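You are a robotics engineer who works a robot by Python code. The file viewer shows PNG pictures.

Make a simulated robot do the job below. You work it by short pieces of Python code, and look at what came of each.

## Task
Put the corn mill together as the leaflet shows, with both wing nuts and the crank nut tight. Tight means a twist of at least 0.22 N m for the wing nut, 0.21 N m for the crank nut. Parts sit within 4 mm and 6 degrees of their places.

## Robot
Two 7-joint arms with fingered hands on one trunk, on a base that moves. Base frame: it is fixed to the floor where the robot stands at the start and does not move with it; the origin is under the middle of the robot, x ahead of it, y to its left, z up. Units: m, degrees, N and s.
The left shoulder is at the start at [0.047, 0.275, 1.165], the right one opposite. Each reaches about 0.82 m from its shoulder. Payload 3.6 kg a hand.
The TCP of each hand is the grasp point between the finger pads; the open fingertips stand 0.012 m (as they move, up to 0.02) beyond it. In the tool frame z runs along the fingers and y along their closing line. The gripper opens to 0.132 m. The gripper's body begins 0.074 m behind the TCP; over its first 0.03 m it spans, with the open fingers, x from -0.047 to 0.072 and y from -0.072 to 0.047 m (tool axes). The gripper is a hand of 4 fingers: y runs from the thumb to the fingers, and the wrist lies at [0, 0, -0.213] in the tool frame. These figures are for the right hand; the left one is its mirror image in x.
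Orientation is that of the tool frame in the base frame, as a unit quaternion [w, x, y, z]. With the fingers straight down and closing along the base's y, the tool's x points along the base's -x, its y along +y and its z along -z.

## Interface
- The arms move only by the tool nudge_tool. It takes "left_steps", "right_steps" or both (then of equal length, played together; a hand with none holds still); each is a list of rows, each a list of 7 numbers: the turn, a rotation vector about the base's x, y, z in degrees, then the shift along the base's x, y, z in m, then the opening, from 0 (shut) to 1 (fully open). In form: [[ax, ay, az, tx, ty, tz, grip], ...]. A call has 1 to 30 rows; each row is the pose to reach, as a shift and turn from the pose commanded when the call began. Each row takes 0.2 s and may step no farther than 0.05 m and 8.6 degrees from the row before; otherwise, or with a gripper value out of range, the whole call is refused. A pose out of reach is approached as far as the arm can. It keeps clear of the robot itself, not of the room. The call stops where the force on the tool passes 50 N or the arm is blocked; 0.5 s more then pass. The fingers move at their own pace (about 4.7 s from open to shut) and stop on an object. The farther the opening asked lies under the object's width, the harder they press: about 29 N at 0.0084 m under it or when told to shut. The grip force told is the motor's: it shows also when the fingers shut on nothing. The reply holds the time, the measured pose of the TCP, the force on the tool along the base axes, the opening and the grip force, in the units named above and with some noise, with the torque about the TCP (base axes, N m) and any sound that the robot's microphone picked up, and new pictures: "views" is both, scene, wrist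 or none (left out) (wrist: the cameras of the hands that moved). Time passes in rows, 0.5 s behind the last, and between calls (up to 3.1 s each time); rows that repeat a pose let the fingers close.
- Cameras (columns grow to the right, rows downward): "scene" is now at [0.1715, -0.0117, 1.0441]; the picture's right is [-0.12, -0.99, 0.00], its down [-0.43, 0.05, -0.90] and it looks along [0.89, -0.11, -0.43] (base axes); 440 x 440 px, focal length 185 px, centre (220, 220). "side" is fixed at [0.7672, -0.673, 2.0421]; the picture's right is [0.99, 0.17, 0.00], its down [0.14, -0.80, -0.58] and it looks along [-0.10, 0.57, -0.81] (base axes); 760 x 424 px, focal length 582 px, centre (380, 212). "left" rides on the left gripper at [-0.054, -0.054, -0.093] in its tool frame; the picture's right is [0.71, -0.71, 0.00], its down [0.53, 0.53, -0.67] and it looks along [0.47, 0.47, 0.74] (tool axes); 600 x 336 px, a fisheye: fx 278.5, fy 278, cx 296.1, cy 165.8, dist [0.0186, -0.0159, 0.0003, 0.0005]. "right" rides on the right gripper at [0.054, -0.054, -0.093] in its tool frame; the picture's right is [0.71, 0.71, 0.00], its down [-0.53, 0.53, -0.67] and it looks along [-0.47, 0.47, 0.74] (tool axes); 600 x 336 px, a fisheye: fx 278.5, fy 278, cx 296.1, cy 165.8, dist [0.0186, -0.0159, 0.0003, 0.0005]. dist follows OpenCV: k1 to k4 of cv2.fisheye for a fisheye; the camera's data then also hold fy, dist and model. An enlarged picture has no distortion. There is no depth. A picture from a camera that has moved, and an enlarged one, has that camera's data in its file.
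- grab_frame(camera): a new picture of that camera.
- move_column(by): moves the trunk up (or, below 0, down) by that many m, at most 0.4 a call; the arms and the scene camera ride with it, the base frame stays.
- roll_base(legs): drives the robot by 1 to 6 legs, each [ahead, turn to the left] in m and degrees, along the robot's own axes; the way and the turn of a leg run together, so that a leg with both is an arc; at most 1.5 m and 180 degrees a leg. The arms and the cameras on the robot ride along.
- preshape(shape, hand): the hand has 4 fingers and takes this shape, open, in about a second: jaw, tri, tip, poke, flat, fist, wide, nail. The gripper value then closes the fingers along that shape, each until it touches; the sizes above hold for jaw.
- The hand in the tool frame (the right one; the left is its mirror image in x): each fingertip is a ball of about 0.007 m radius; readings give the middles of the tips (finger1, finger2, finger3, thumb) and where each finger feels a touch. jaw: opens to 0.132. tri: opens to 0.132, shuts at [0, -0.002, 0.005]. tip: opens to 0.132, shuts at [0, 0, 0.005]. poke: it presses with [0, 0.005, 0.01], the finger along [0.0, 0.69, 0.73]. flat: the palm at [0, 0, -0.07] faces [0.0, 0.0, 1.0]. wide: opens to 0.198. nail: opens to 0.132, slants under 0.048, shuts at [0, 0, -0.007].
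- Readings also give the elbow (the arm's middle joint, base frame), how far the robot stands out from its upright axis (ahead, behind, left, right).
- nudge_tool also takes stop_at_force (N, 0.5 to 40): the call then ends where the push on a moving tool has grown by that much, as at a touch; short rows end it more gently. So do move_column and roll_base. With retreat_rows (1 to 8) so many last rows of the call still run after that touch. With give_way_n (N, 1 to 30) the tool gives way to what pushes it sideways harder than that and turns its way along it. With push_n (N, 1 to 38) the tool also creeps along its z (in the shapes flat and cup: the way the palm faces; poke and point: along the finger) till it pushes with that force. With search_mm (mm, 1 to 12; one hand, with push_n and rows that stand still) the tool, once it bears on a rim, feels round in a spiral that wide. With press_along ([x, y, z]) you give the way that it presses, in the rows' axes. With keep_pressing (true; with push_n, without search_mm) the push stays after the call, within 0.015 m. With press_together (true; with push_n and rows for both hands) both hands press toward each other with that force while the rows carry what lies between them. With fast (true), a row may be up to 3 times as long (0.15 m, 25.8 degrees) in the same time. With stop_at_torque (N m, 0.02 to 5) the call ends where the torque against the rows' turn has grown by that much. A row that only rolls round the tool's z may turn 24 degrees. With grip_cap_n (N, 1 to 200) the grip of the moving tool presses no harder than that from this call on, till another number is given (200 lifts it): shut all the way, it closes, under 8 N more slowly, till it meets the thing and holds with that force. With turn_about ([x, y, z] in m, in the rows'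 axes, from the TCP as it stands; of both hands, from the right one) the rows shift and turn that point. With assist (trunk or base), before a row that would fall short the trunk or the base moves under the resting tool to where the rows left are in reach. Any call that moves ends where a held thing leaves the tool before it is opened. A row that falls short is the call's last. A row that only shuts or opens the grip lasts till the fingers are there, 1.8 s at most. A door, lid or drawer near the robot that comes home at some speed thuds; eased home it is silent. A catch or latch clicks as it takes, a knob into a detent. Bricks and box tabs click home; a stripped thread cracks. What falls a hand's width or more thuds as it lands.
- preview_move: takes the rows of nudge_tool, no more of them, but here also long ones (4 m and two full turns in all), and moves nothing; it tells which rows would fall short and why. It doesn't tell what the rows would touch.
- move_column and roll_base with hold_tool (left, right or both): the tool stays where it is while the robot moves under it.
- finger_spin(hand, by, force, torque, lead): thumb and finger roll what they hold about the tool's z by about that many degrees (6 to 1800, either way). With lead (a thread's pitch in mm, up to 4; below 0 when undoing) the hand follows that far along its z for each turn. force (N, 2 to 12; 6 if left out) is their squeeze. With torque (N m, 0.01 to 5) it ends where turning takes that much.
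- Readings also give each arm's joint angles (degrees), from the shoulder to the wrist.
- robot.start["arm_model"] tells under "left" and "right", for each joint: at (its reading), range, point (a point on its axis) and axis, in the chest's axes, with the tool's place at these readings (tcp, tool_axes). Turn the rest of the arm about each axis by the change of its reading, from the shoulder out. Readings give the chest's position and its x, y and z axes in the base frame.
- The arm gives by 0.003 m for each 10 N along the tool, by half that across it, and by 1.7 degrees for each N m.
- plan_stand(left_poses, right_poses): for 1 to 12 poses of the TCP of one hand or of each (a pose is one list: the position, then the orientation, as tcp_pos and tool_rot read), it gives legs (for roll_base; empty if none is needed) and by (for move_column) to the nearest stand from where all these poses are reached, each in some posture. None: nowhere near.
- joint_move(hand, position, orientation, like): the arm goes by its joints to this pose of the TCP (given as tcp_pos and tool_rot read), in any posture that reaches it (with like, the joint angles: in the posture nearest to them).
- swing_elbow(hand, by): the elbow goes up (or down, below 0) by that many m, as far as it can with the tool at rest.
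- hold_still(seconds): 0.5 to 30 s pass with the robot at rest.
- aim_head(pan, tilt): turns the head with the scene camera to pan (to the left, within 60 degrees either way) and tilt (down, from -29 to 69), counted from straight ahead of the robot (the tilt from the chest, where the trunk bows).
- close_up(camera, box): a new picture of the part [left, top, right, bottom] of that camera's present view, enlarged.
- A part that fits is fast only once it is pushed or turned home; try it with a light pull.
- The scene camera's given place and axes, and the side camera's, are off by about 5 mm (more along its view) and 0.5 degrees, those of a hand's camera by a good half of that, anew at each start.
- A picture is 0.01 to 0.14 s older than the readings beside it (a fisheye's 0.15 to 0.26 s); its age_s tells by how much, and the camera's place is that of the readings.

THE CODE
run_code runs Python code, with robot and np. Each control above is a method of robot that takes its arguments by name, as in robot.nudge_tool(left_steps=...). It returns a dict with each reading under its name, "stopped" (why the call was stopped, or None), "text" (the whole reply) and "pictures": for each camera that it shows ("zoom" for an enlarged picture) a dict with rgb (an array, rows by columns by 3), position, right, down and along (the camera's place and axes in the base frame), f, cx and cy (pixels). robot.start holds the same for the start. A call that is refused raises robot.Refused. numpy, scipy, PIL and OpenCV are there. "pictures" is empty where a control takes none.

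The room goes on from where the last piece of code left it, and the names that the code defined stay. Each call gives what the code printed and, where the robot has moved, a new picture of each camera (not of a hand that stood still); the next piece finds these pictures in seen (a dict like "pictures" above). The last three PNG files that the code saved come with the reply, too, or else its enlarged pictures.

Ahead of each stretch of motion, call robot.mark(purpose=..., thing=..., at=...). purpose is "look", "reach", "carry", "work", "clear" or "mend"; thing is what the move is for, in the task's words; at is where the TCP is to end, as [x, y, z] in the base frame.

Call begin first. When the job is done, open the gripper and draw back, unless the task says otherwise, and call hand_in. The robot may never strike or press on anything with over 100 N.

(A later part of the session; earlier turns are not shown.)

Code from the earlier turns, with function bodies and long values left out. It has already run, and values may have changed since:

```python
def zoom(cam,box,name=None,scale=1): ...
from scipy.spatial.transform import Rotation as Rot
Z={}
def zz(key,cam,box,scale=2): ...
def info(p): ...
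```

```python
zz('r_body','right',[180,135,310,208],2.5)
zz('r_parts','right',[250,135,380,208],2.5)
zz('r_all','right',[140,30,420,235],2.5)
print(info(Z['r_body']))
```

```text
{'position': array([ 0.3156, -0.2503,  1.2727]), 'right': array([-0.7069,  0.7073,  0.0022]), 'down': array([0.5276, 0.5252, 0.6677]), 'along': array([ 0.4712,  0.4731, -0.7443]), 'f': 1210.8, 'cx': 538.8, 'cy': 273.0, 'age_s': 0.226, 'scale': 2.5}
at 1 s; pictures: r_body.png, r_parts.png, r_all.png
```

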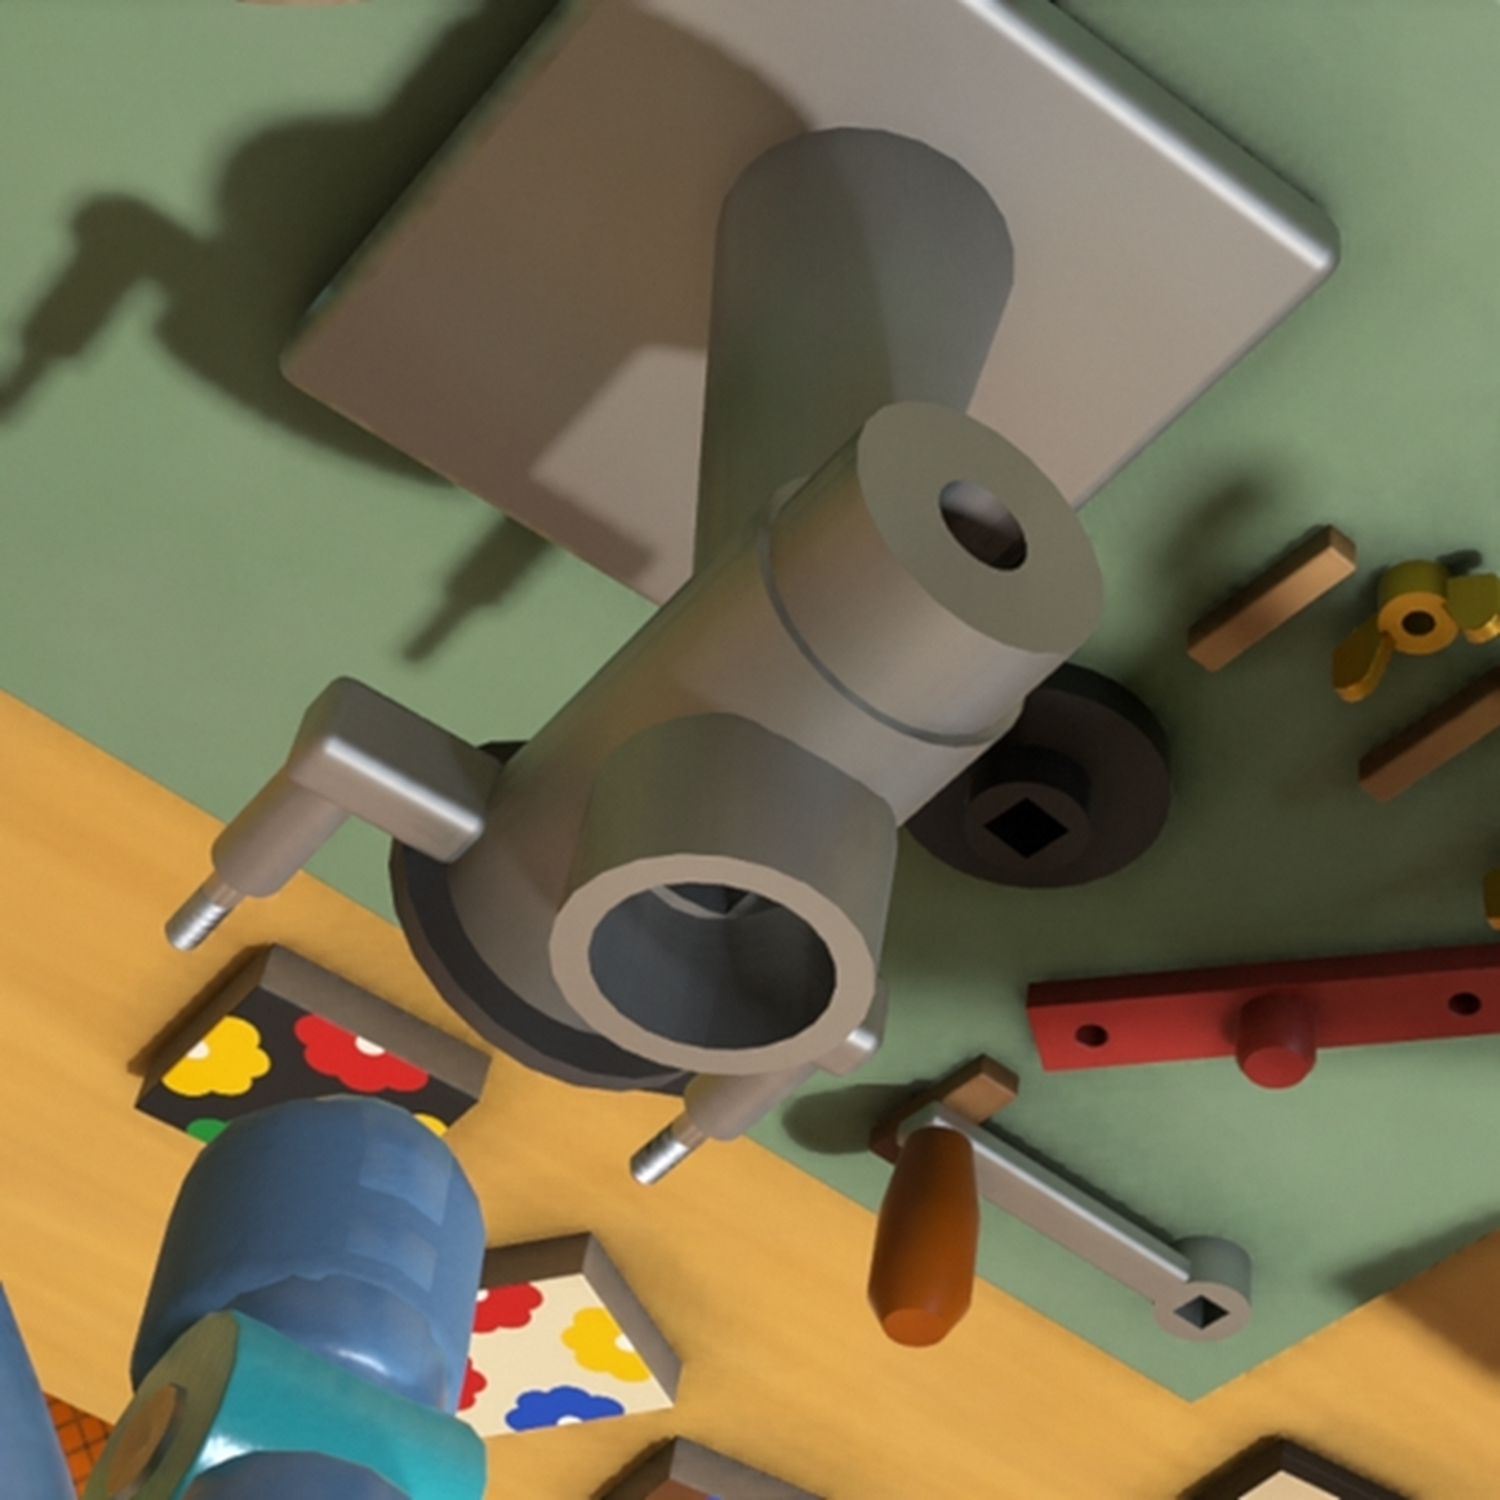

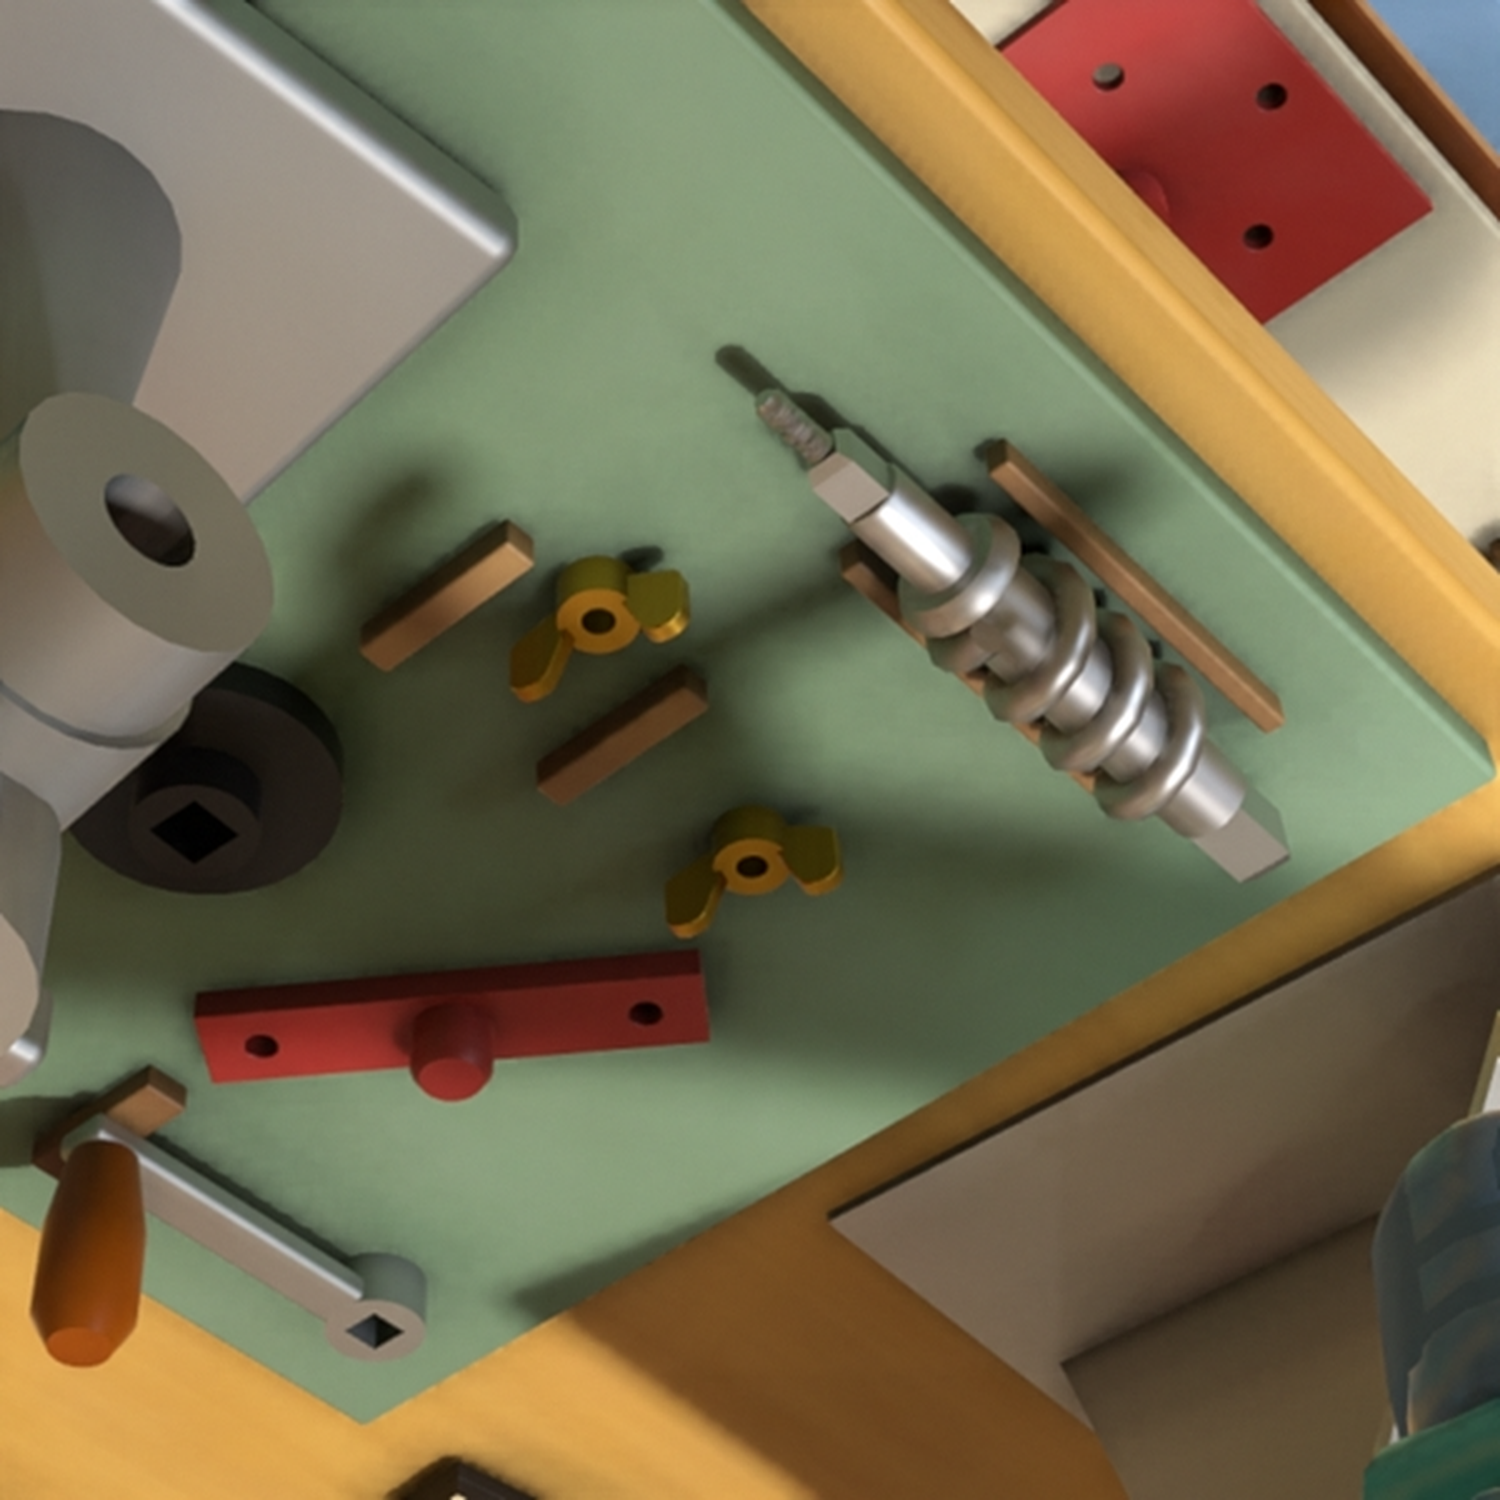

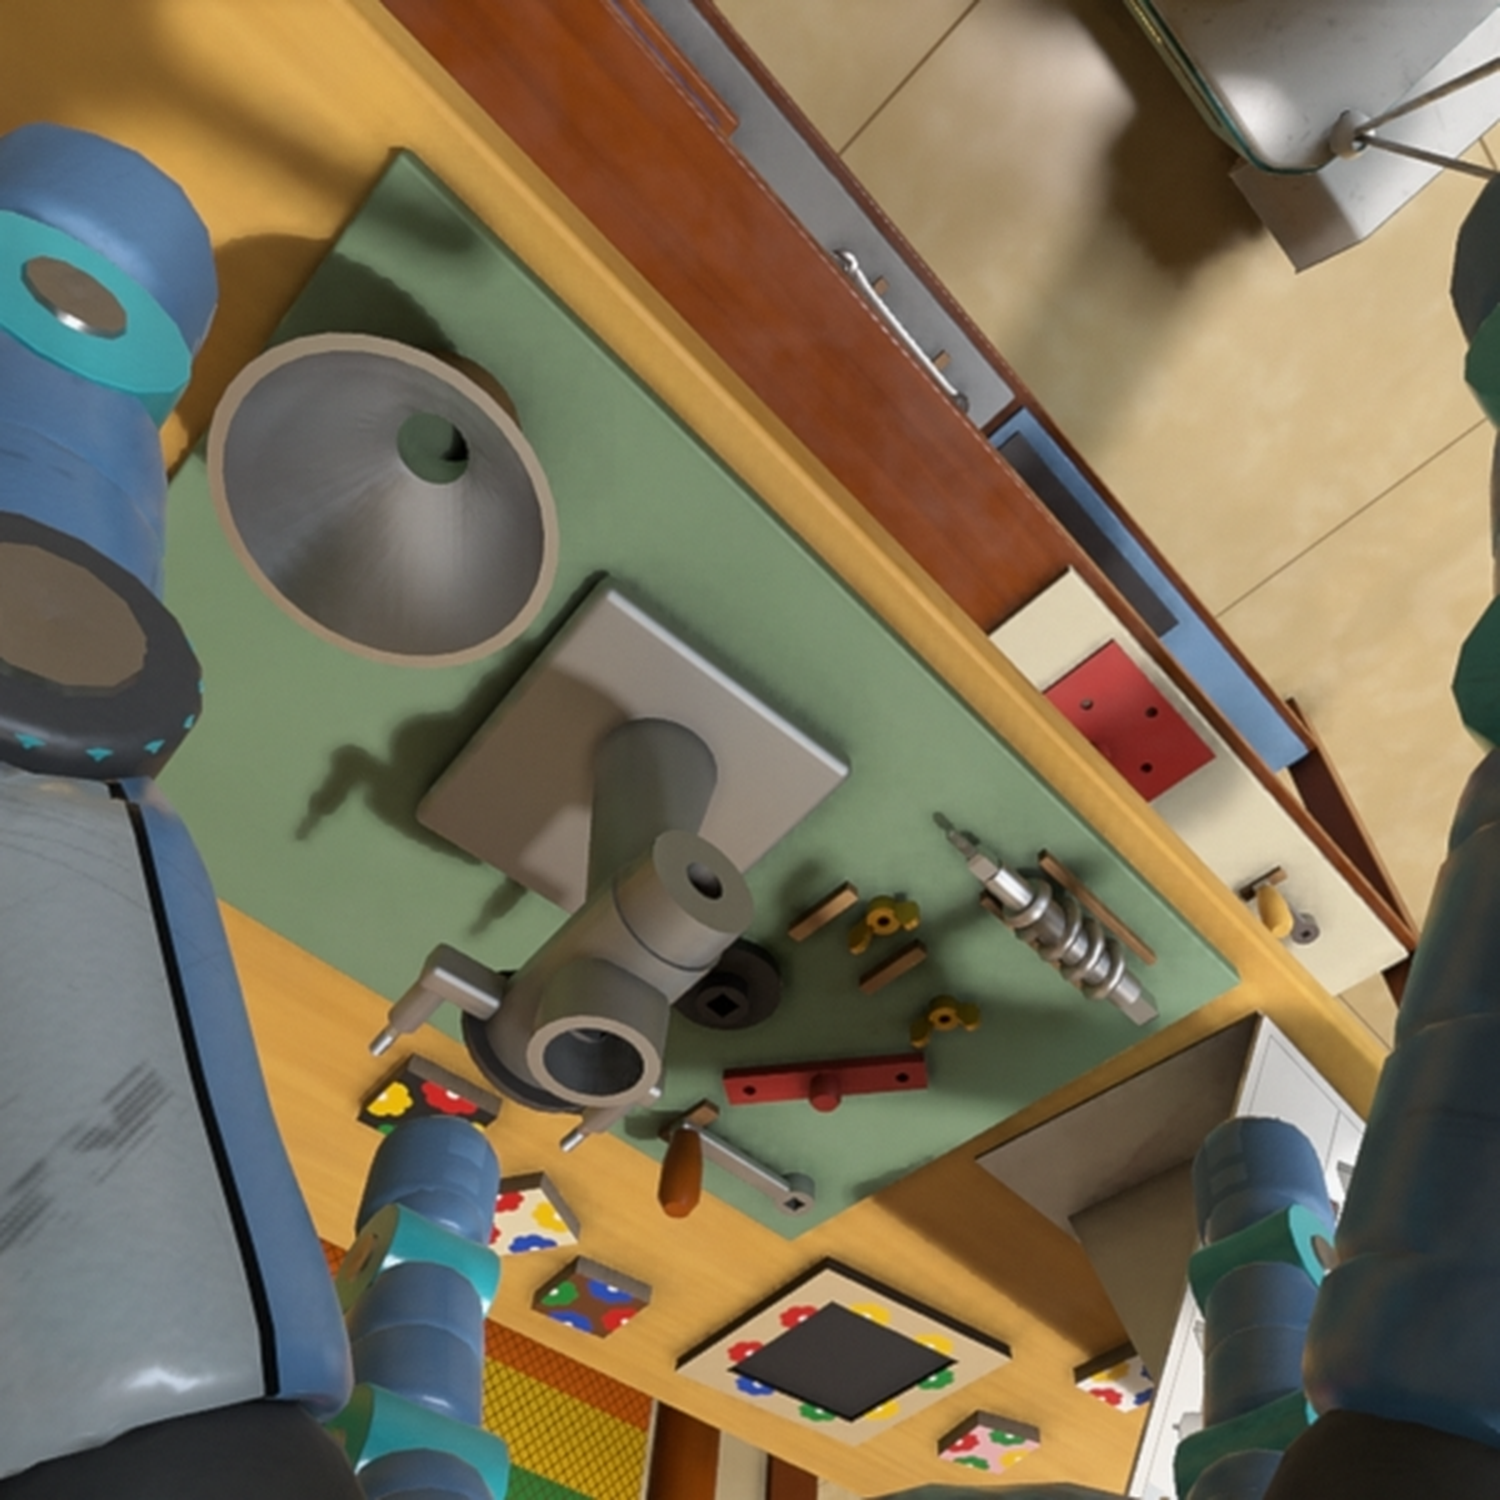

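```python
from scipy.optimize import least_squares
def Rcam(p): 
    M=np.array([p['right'],p['down'],p['along']]).T
    u,s,vt=np.linalg.svd(M); return u@vt
for k in Z: Z[k]['cam']={'s':'side','c':'scene','r':'right','l':'left'}[k[0]]
for k in ['r_body','r_parts','r_all']: print(info(Z[k]))
CAL={c:np.zeros(6) for c in ['side','scene','right','left']}
def campose(p,cal=None):
    cal=CAL if cal is None else cal
    c=cal[p['cam']]; R=Rcam(p)
    return np.array(p['position'])+R@c[:3], R@Rot.from_rotvec(c[3:]).as_matrix()
def proj(k,X,cal=None):
    p=Z[k]; o,R=campose(p,cal); q=(np.asarray(X)-o)@R
    return np.stack([p['f']*q[...,0]/q[...,2]+p['cx'],p['f']*q[...,1]/q[...,2]+p['cy']],-1)*p['scale']
def ray(k,uv,cal=None):
    p=Z[k]; o,R=campose(p,cal); u=np.array(uv,float)/p['scale']
    d=R@np.array([(u[0]-p['cx'])/p['f'],(u[1]-p['cy'])/p['f'],1]); return o,d/np.linalg.norm(d)
def onz(k,uv,z):
    o,d=ray(k,uv); return o+d*(z-o[2])/d[2]
def onplane(k,uv,P,n):
    o,d=ray(k,uv); return o+d*np.dot(P-o,n)/np.dot(d,n)
def tri(obs,cal=None):
    A=np.zeros((3,3));b=np.zeros(3);L=[]
    for k,uv in obs.items():
        o,d=ray(k,uv,cal);M=np.eye(3)-np.outer(d,d);A+=M;b+=M@o;L.append((o,M))
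    X=np.linalg.solve(A,b); return X,[round(1000*float(np.linalg.norm(M@(X-o))),1) for o,M in L]
OBS={
'barA':dict(s_parts=(960,392),s_parts2=(423,154),c_parts=(473,474),c_parts2=(139,579),r_parts=(646,1013)),
'barB':dict(s_parts=(1241,643),s_parts2=(703,405),c_parts=(770,395),c_parts2=(455,495),r_parts=(261,1046),r_body=(1091,1035)),
'boss':dict(s_parts=(1102,481),c_parts=(631,374),r_parts=(451,1078)),
'w1':dict(s_parts=(720,428),c_parts=(523,591),r_parts=(752,866)),
'w2':dict(s_parts=(545,695),c_parts2=(611,873),r_parts=(598,621)),
'hub':dict(s_parts2=(997,96),c_parts=(453,232),r_parts=(375,1330)),
'handle':dict(s_parts2=(955,306),c_parts=(831,94),r_parts=(80,1346)),
'cnut':dict(s_parts2=(967,718),c_parts2=(828,395)),
'disc':dict(s_body=(1080,237),c_parts2=(782,600),r_parts=(194,832)),
'matNL':dict(s_parts=(273,19),r_parts=(1494,771)),
'matFL':dict(s_parts2=(1222,19),c_parts=(348,205),r_parts=(365,1424)),
'augtip':dict(s_parts=(233,720),c_parts=(1044,962),r_parts=(765,402)),
'neck':dict(s_body=(505,236),c_body=(688,269),r_body=(712,965)),
'studL':dict(s_body=(1083,213),r_body=(641,1172)),
'studR':dict(s_body=(1029,634),r_body=(178,938)),
'back':dict(c_body=(782,737),r_body=(983,525)),
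}
for n,o in OBS.items(): print(n,*tri(o))
def BA(OBS,cams=('side','scene','right','left'),verbose=True):
    names=list(OBS); X0=np.array([tri(OBS[n])[0] for n in names])
    sig={'side':[.004,.004,.007]+[np.radians(.4)]*3,'scene':[.004,.004,.007]+[np.radians(.4)]*3,'right':[.002,.002,.003]+[np.radians(.25)]*3,'left':[.002,.002,.003]+[np.radians(.25)]*3}
    def f(x):
        cal={c:x[6*i:6*i+6] for i,c in enumerate(cams)}; X=x[6*len(cams):].reshape(-1,3); r=[]
        for c in cams: r+=list(cal[c]/sig[c])
        for n,P in zip(names,X):
            for k,uv in OBS[n].items():
                p=Z[k]; d=np.dot(P-p['position'],p['along'])
                r+=list((proj(k,P,cal)-uv)/p['scale']/p['f']*d/0.0005)
        return np.array(r)
    s=least_squares(f,np.r_[np.concatenate([CAL[c] for c in cams]),X0.ravel()],x_scale=0.001,loss='soft_l1')
    for i,c in enumerate(cams): CAL[c]=s.x[6*i:6*i+6]
    if verbose:
        for c in cams: print(c,CAL[c][:3]*1000,np.degrees(CAL[c][3:]))
    return {n:P for n,P in zip(names,s.x[6*len(cams):].reshape(-1,3))}
P=BA(OBS)
for n,o in OBS.items(): print(n,*tri(o))
```

```text
{'position': array([ 0.3156, -0.2503,  1.2727]), 'right': array([-0.7069,  0.7073,  0.0022]), 'down': array([0.5276, 0.5252, 0.6677]), 'along': array([ 0.4712,  0.4731, -0.7443]), 'f': 1210.8, 'cx': 538.8, 'cy': 273.0, 'age_s': 0.226, 'scale': 2.5, 'cam': 'right'}
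{'position': array([ 0.3156, -0.2503,  1.2727]), 'right': array([-0.7069,  0.7073,  0.0022]), 'down': array([0.5276, 0.5252, 0.6677]), 'along': array([ 0.4712,  0.4731, -0.7443]), 'f': 1248.3, 'cx': 209.9, 'cy': 273.1, 'age_s': 0.226, 'scale': 2.5, 'cam': 'right'}
{'position': array([ 0.3156, -0.2503,  1.2727]), 'right': array([-0.7069,  0.7073,  0.0022]), 'down': array([0.5276, 0.5252, 0.6677]), 'along': array([ 0.4712,  0.4731, -0.7443]), 'f': 496.9, 'cx': 341.5, 'cy': 378.2, 'age_s': 0.226, 'scale': 2.5, 'cam': 'right'}
barA [0.6477 0.1262 0.8186] [2.1, 2.1, 2.5, 2.3, 4.7]
barB [0.7154 0.0746 0.8182] [2.6, 2.7, 3.2, 3.2, 3.9, 4.0]
boss [0.6823 0.1004 0.832 ] [2.7, 3.1, 3.8]
w1 [0.6007 0.1068 0.8213] [2.7, 2.8, 3.6]
w2 [0.5774 0.0374 0.8205] [2.9, 2.9, 3.6]
hub [0.7659 0.1562 0.8246] [2.3, 3.0, 3.8]
handle [0.7638 0.0713 0.8739] [2.5, 3.3, 4.0]
cnut [0.7752 0.0072 0.8275] [2.1, 2.1]
disc [0.667  0.0142 0.8301] [2.9, 3.3, 3.6]
matNL [0.4826 0.1951 0.8181] [1.2, 1.2]
matFL [0.8111 0.1941 0.8098] [2.2, 2.9, 3.7]
augtip [0.5174 0.0177 0.8266] [3.1, 2.8, 3.4]
neck [ 0.5838 -0.0966  0.9954] [3.2, 3.3, 3.6]
studL [ 0.6748 -0.054   0.9558] [0.6, 0.6]
studR [ 0.6789 -0.1374  0.9555] [0.4, 0.4]
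back [ 0.5379 -0.0983  0.9462] [1.0, 1.0]
side [ 0.9165  2.1498 -1.4807] [ 0.0469  0.1824 -0.1046]
scene [ 1.8465 -0.7686 -2.7202] [ 0.0033  0.1323 -0.1039]
right [0.9314 0.2296 0.6238] [ 0.0649 -0.0141 -0.0746]
left [0. 0. 0.] [-0.  0. -0.]
barA [0.6519 0.1253 0.8176] [0.1, 0.3, 0.3, 0.1, 0.0]
barB [0.7187 0.0739 0.8173] [0.2, 0.1, 0.1, 0.1, 0.1, 0.1]
boss [0.6856 0.0998 0.8311] [0.1, 0.2, 0.1]
w1 [0.6038 0.1063 0.82  ] [0.0, 0.0, 0.0]
w2 [0.5803 0.0364 0.8196] [0.1, 0.2, 0.1]
hub [0.7695 0.1559 0.8236] [0.1, 0.0, 0.1]
handle [0.7671 0.0705 0.8735] [0.1, 0.1, 0.1]
cnut [0.7806 0.0043 0.8283] [0.1, 0.1]
disc [0.67   0.0131 0.8295] [0.2, 0.1, 0.1]
matNL [0.4856 0.2034 0.8077] [0.1, 0.1]
matFL [0.815  0.194  0.8087] [0.1, 0.3, 0.3]
augtip [0.52   0.0166 0.8256] [0.1, 0.1, 0.2]
neck [ 0.5858 -0.0981  0.9959] [0.1, 0.1, 0.1]
studL [ 0.6796 -0.0508  0.9503] [0.1, 0.1]
studR [ 0.6838 -0.1352  0.9503] [0.1, 0.1]
back [ 0.534  -0.1002  0.9497] [0.1, 0.1]
at 1 s; pictures: none, as the robot has not moved
```

```python
def q_of(R): 
    q=Rot.from_matrix(R).as_quat(); return [float(q[3]),float(q[0]),float(q[1]),float(q[2])]
def R_of(q): return Rot.from_quat([q[1],q[2],q[3],q[0]]).as_matrix()
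def unit(v): v=np.array(v,float); return v/np.linalg.norm(v)
def frame(z,y):
    z=unit(z); y=np.array(y,float); y=unit(y-z*np.dot(y,z)); return np.array([np.cross(y,z),y,z]).T
def Rz(d): return Rot.from_euler('z',d,degrees=True).as_matrix()
ax=Rz(2.8)@[1,0,0]
for hand in ['right','left']:
  for yaw in [0,25,45,60,90]:
    s=-1 if hand=='right' else 1
    a=Rz(s*yaw)@ax; c=np.array([0.586,-0.098,0.95])+a*0.097; lat=np.cross([0,0,1],a)
    poses=[list(map(float,c+lat*d))+q_of(frame(-a,[0,0,1])) for d in(-0.042,0.042)]
    try:
        r=robot.plan_stand(**{hand+'_poses':poses}); print(hand,yaw,r['text'])
    except Exception as e: print(hand,yaw,e)
```

```text
right 0 legs: [[0.0, 33.7], [0.2704, 0.0], [0.0, 56.3]]
by: -0.1
right 25 legs: [[0.0, -56.3], [0.2704, 0.0], [0.0, 146.3]]
by: -0.1
right 45 legs: [[0.0, -63.4], [0.1677, 0.0], [0.0, 123.4]]
by: -0.2
right 60 legs: [[0.0, -45.0], [0.1061, 0.0], [0.0, 75.0]]
by: -0.3
right 90 legs: [[0.15, 0.0]]
by: -0.1
left 0 legs: [[0.0, -48.4], [0.9031, 0.0], [0.0, 48.4]]
by: 0.0
left 25 legs: [[0.15, 0.0], [0.0, -90.0]]
by: -0.1
left 45 legs: [[0.075, 0.0], [0.0, -60.0]]
by: -0.2
left 60 legs: [[0.15, 0.0], [0.0, -15.0]]
by: -0.2
left 90 legs: [[0.15, 0.0]]
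by: 0.0
at 1 s; pictures: scene, side
```

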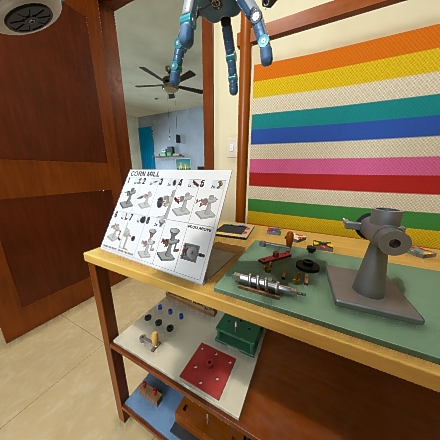

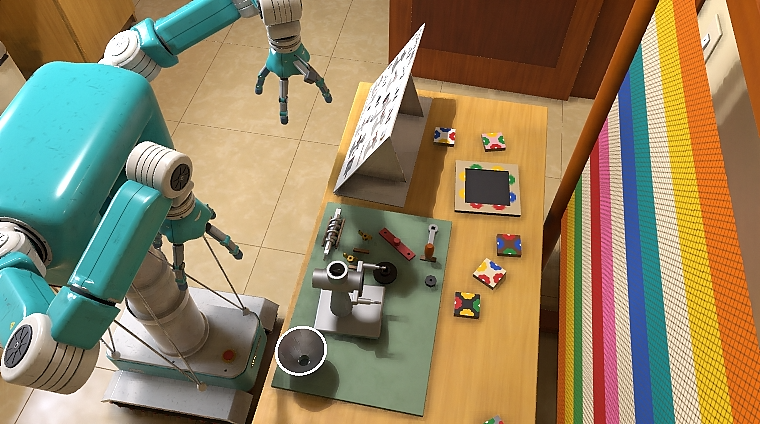

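```python
zz('s_base','side',[60,240,390,424],2); Z['s_base']['cam']='side'
zz('s_low','side',[265,300,445,400],2); Z['s_low']['cam']='side'
Z['s0']=dict(robot.start['pictures']['side'],scale=1,cam='side')
Z['c0']=dict(robot.start['pictures']['scene'],scale=1,cam='scene')
for uv in [(360,82),(546,107),(535,424),(253,424),(423,414),(272,386)]: print(uv,onz('s0',uv,0.80))
for uv in [(392,256),(287,187)]: print(uv,onz('c0',uv,0.80))
print('leaflet',onz('s0',(334,192),0.802),onz('s0',(406,207),0.802),onz('s0',(432,98),0.802))
print(tri(dict(s0=(405,84),c0=(78,121))))
print('base corner',tri(dict(s0=(279,305),r_all=(1298,272))))
```

```text
(360, 82) [0.4822 0.6787 0.8   ]
(546, 107) [1.0541 0.6658 0.8   ]
(535, 424) [ 1.034  -0.2812  0.8   ]
(253, 424) [ 0.4557 -0.3791  0.8   ]
(423, 414) [ 0.8015 -0.2998  0.8   ]
(272, 386) [ 0.4729 -0.2951  0.8   ]
(392, 256) [ 0.4507 -0.4297  0.8   ]
(287, 187) [ 1.0077 -0.45    0.8   ]
leaflet [0.4939 0.2416 0.802 ] [0.691  0.2249 0.802 ] [0.7115 0.6439 0.802 ]
(array([0.6793, 0.2873, 1.1032]), [51.5, 51.5])
base corner (array([0.2414, 0.229 , 0.0694]), [0.2, 0.2])
at 1 s; pictures: s_base.png, s_low.png
```

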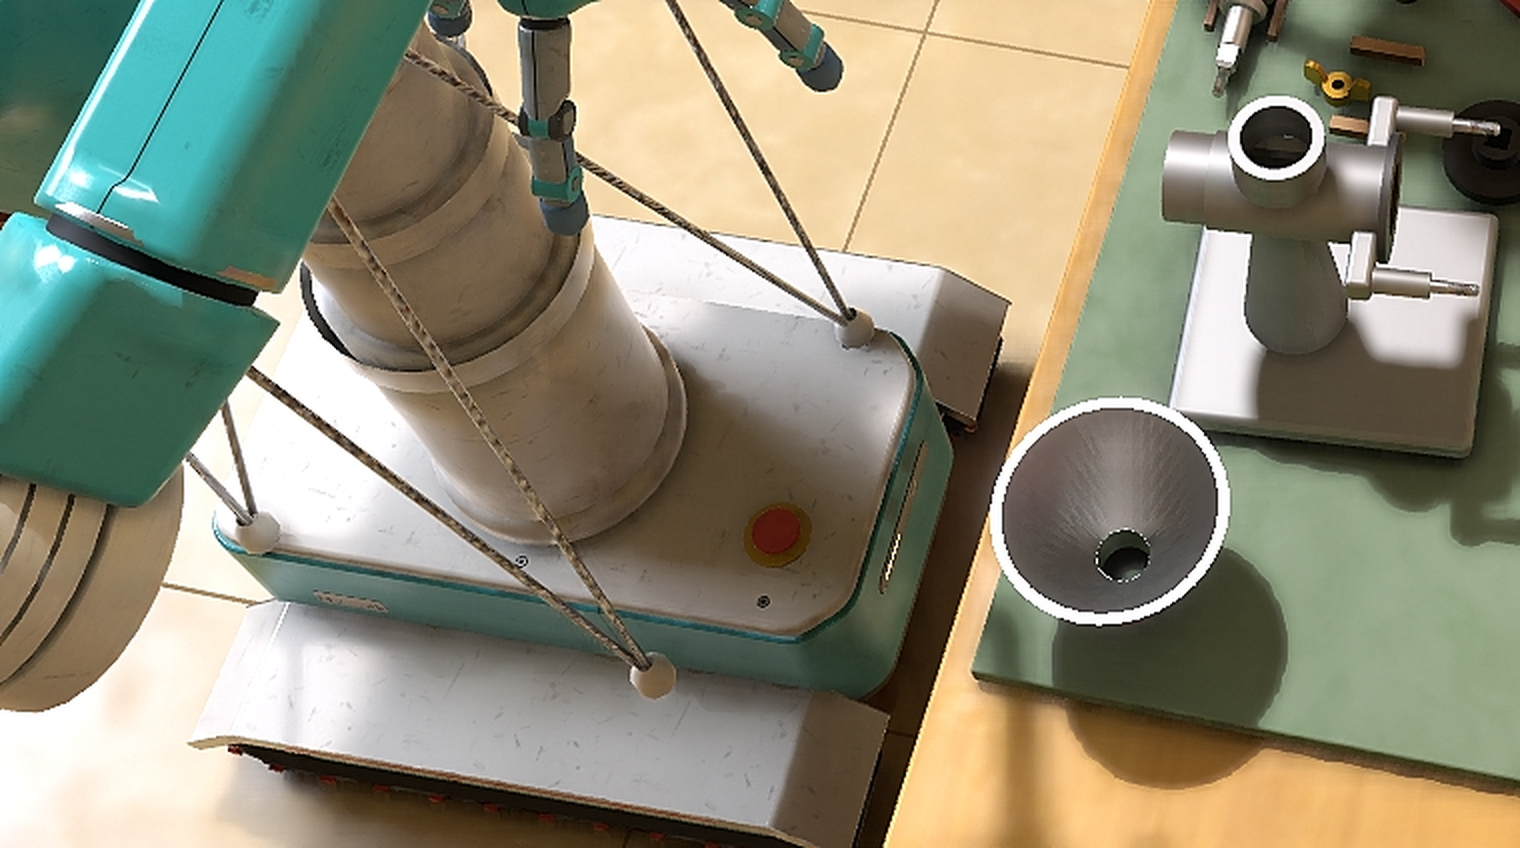

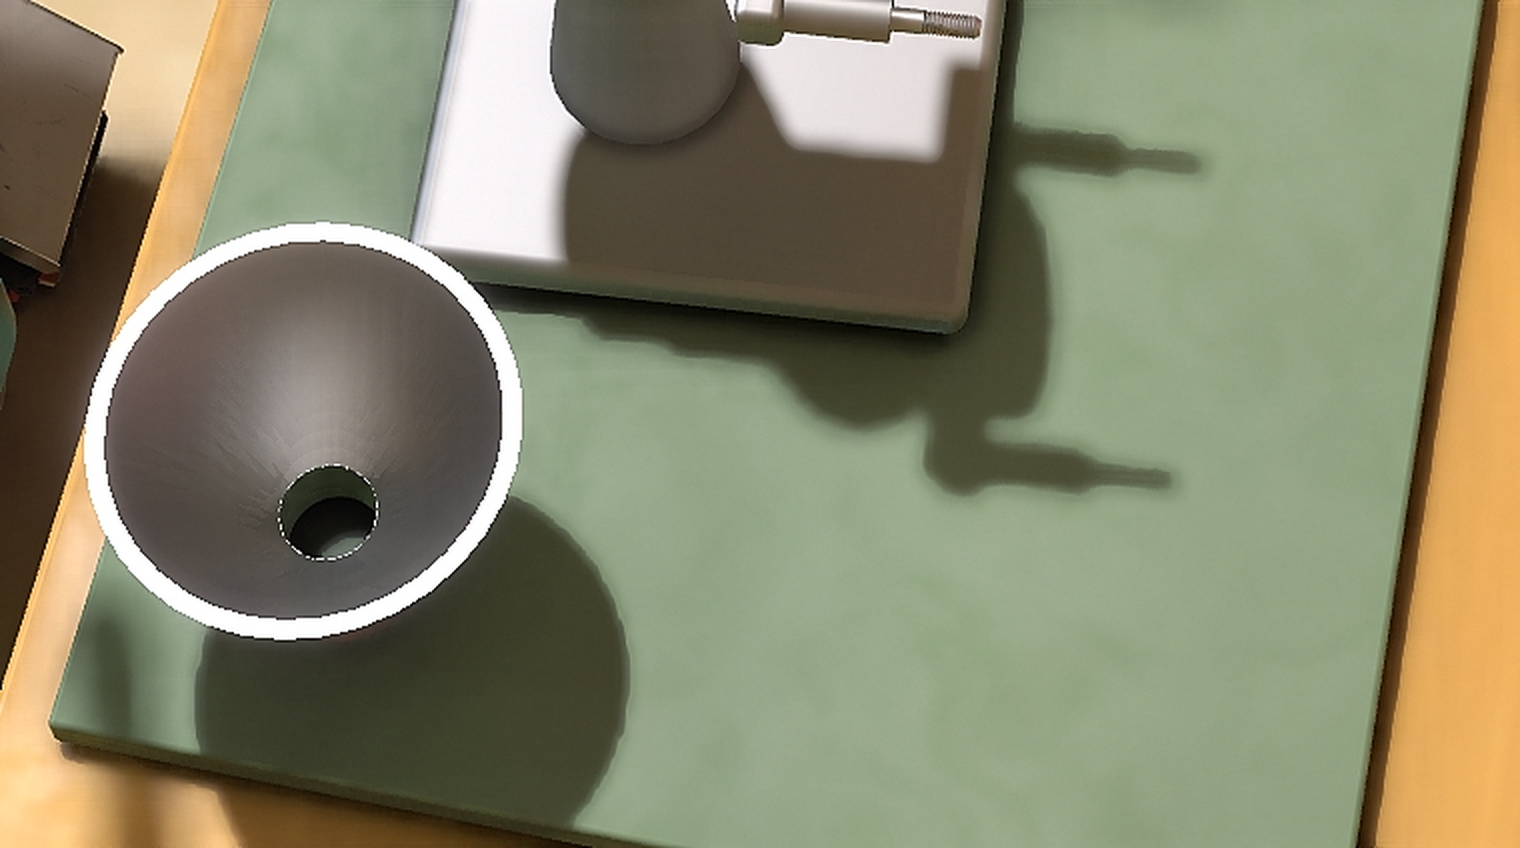

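```python
def zz(key,cam,box,scale=2):
    p=zoom(cam,box,key+".png",scale); p=dict(p); p['scale']=scale; p['cam']=cam; Z[key]=p
    return p
zz('s_lh','side',[180,0,410,128],2)
zz('c_lh','scene',[160,0,280,120],2)
zz('r_hop','right',[160,35,240,115],1.5)
```

```text
at 1 s; pictures: s_lh.png, c_lh.png, r_hop.png
```

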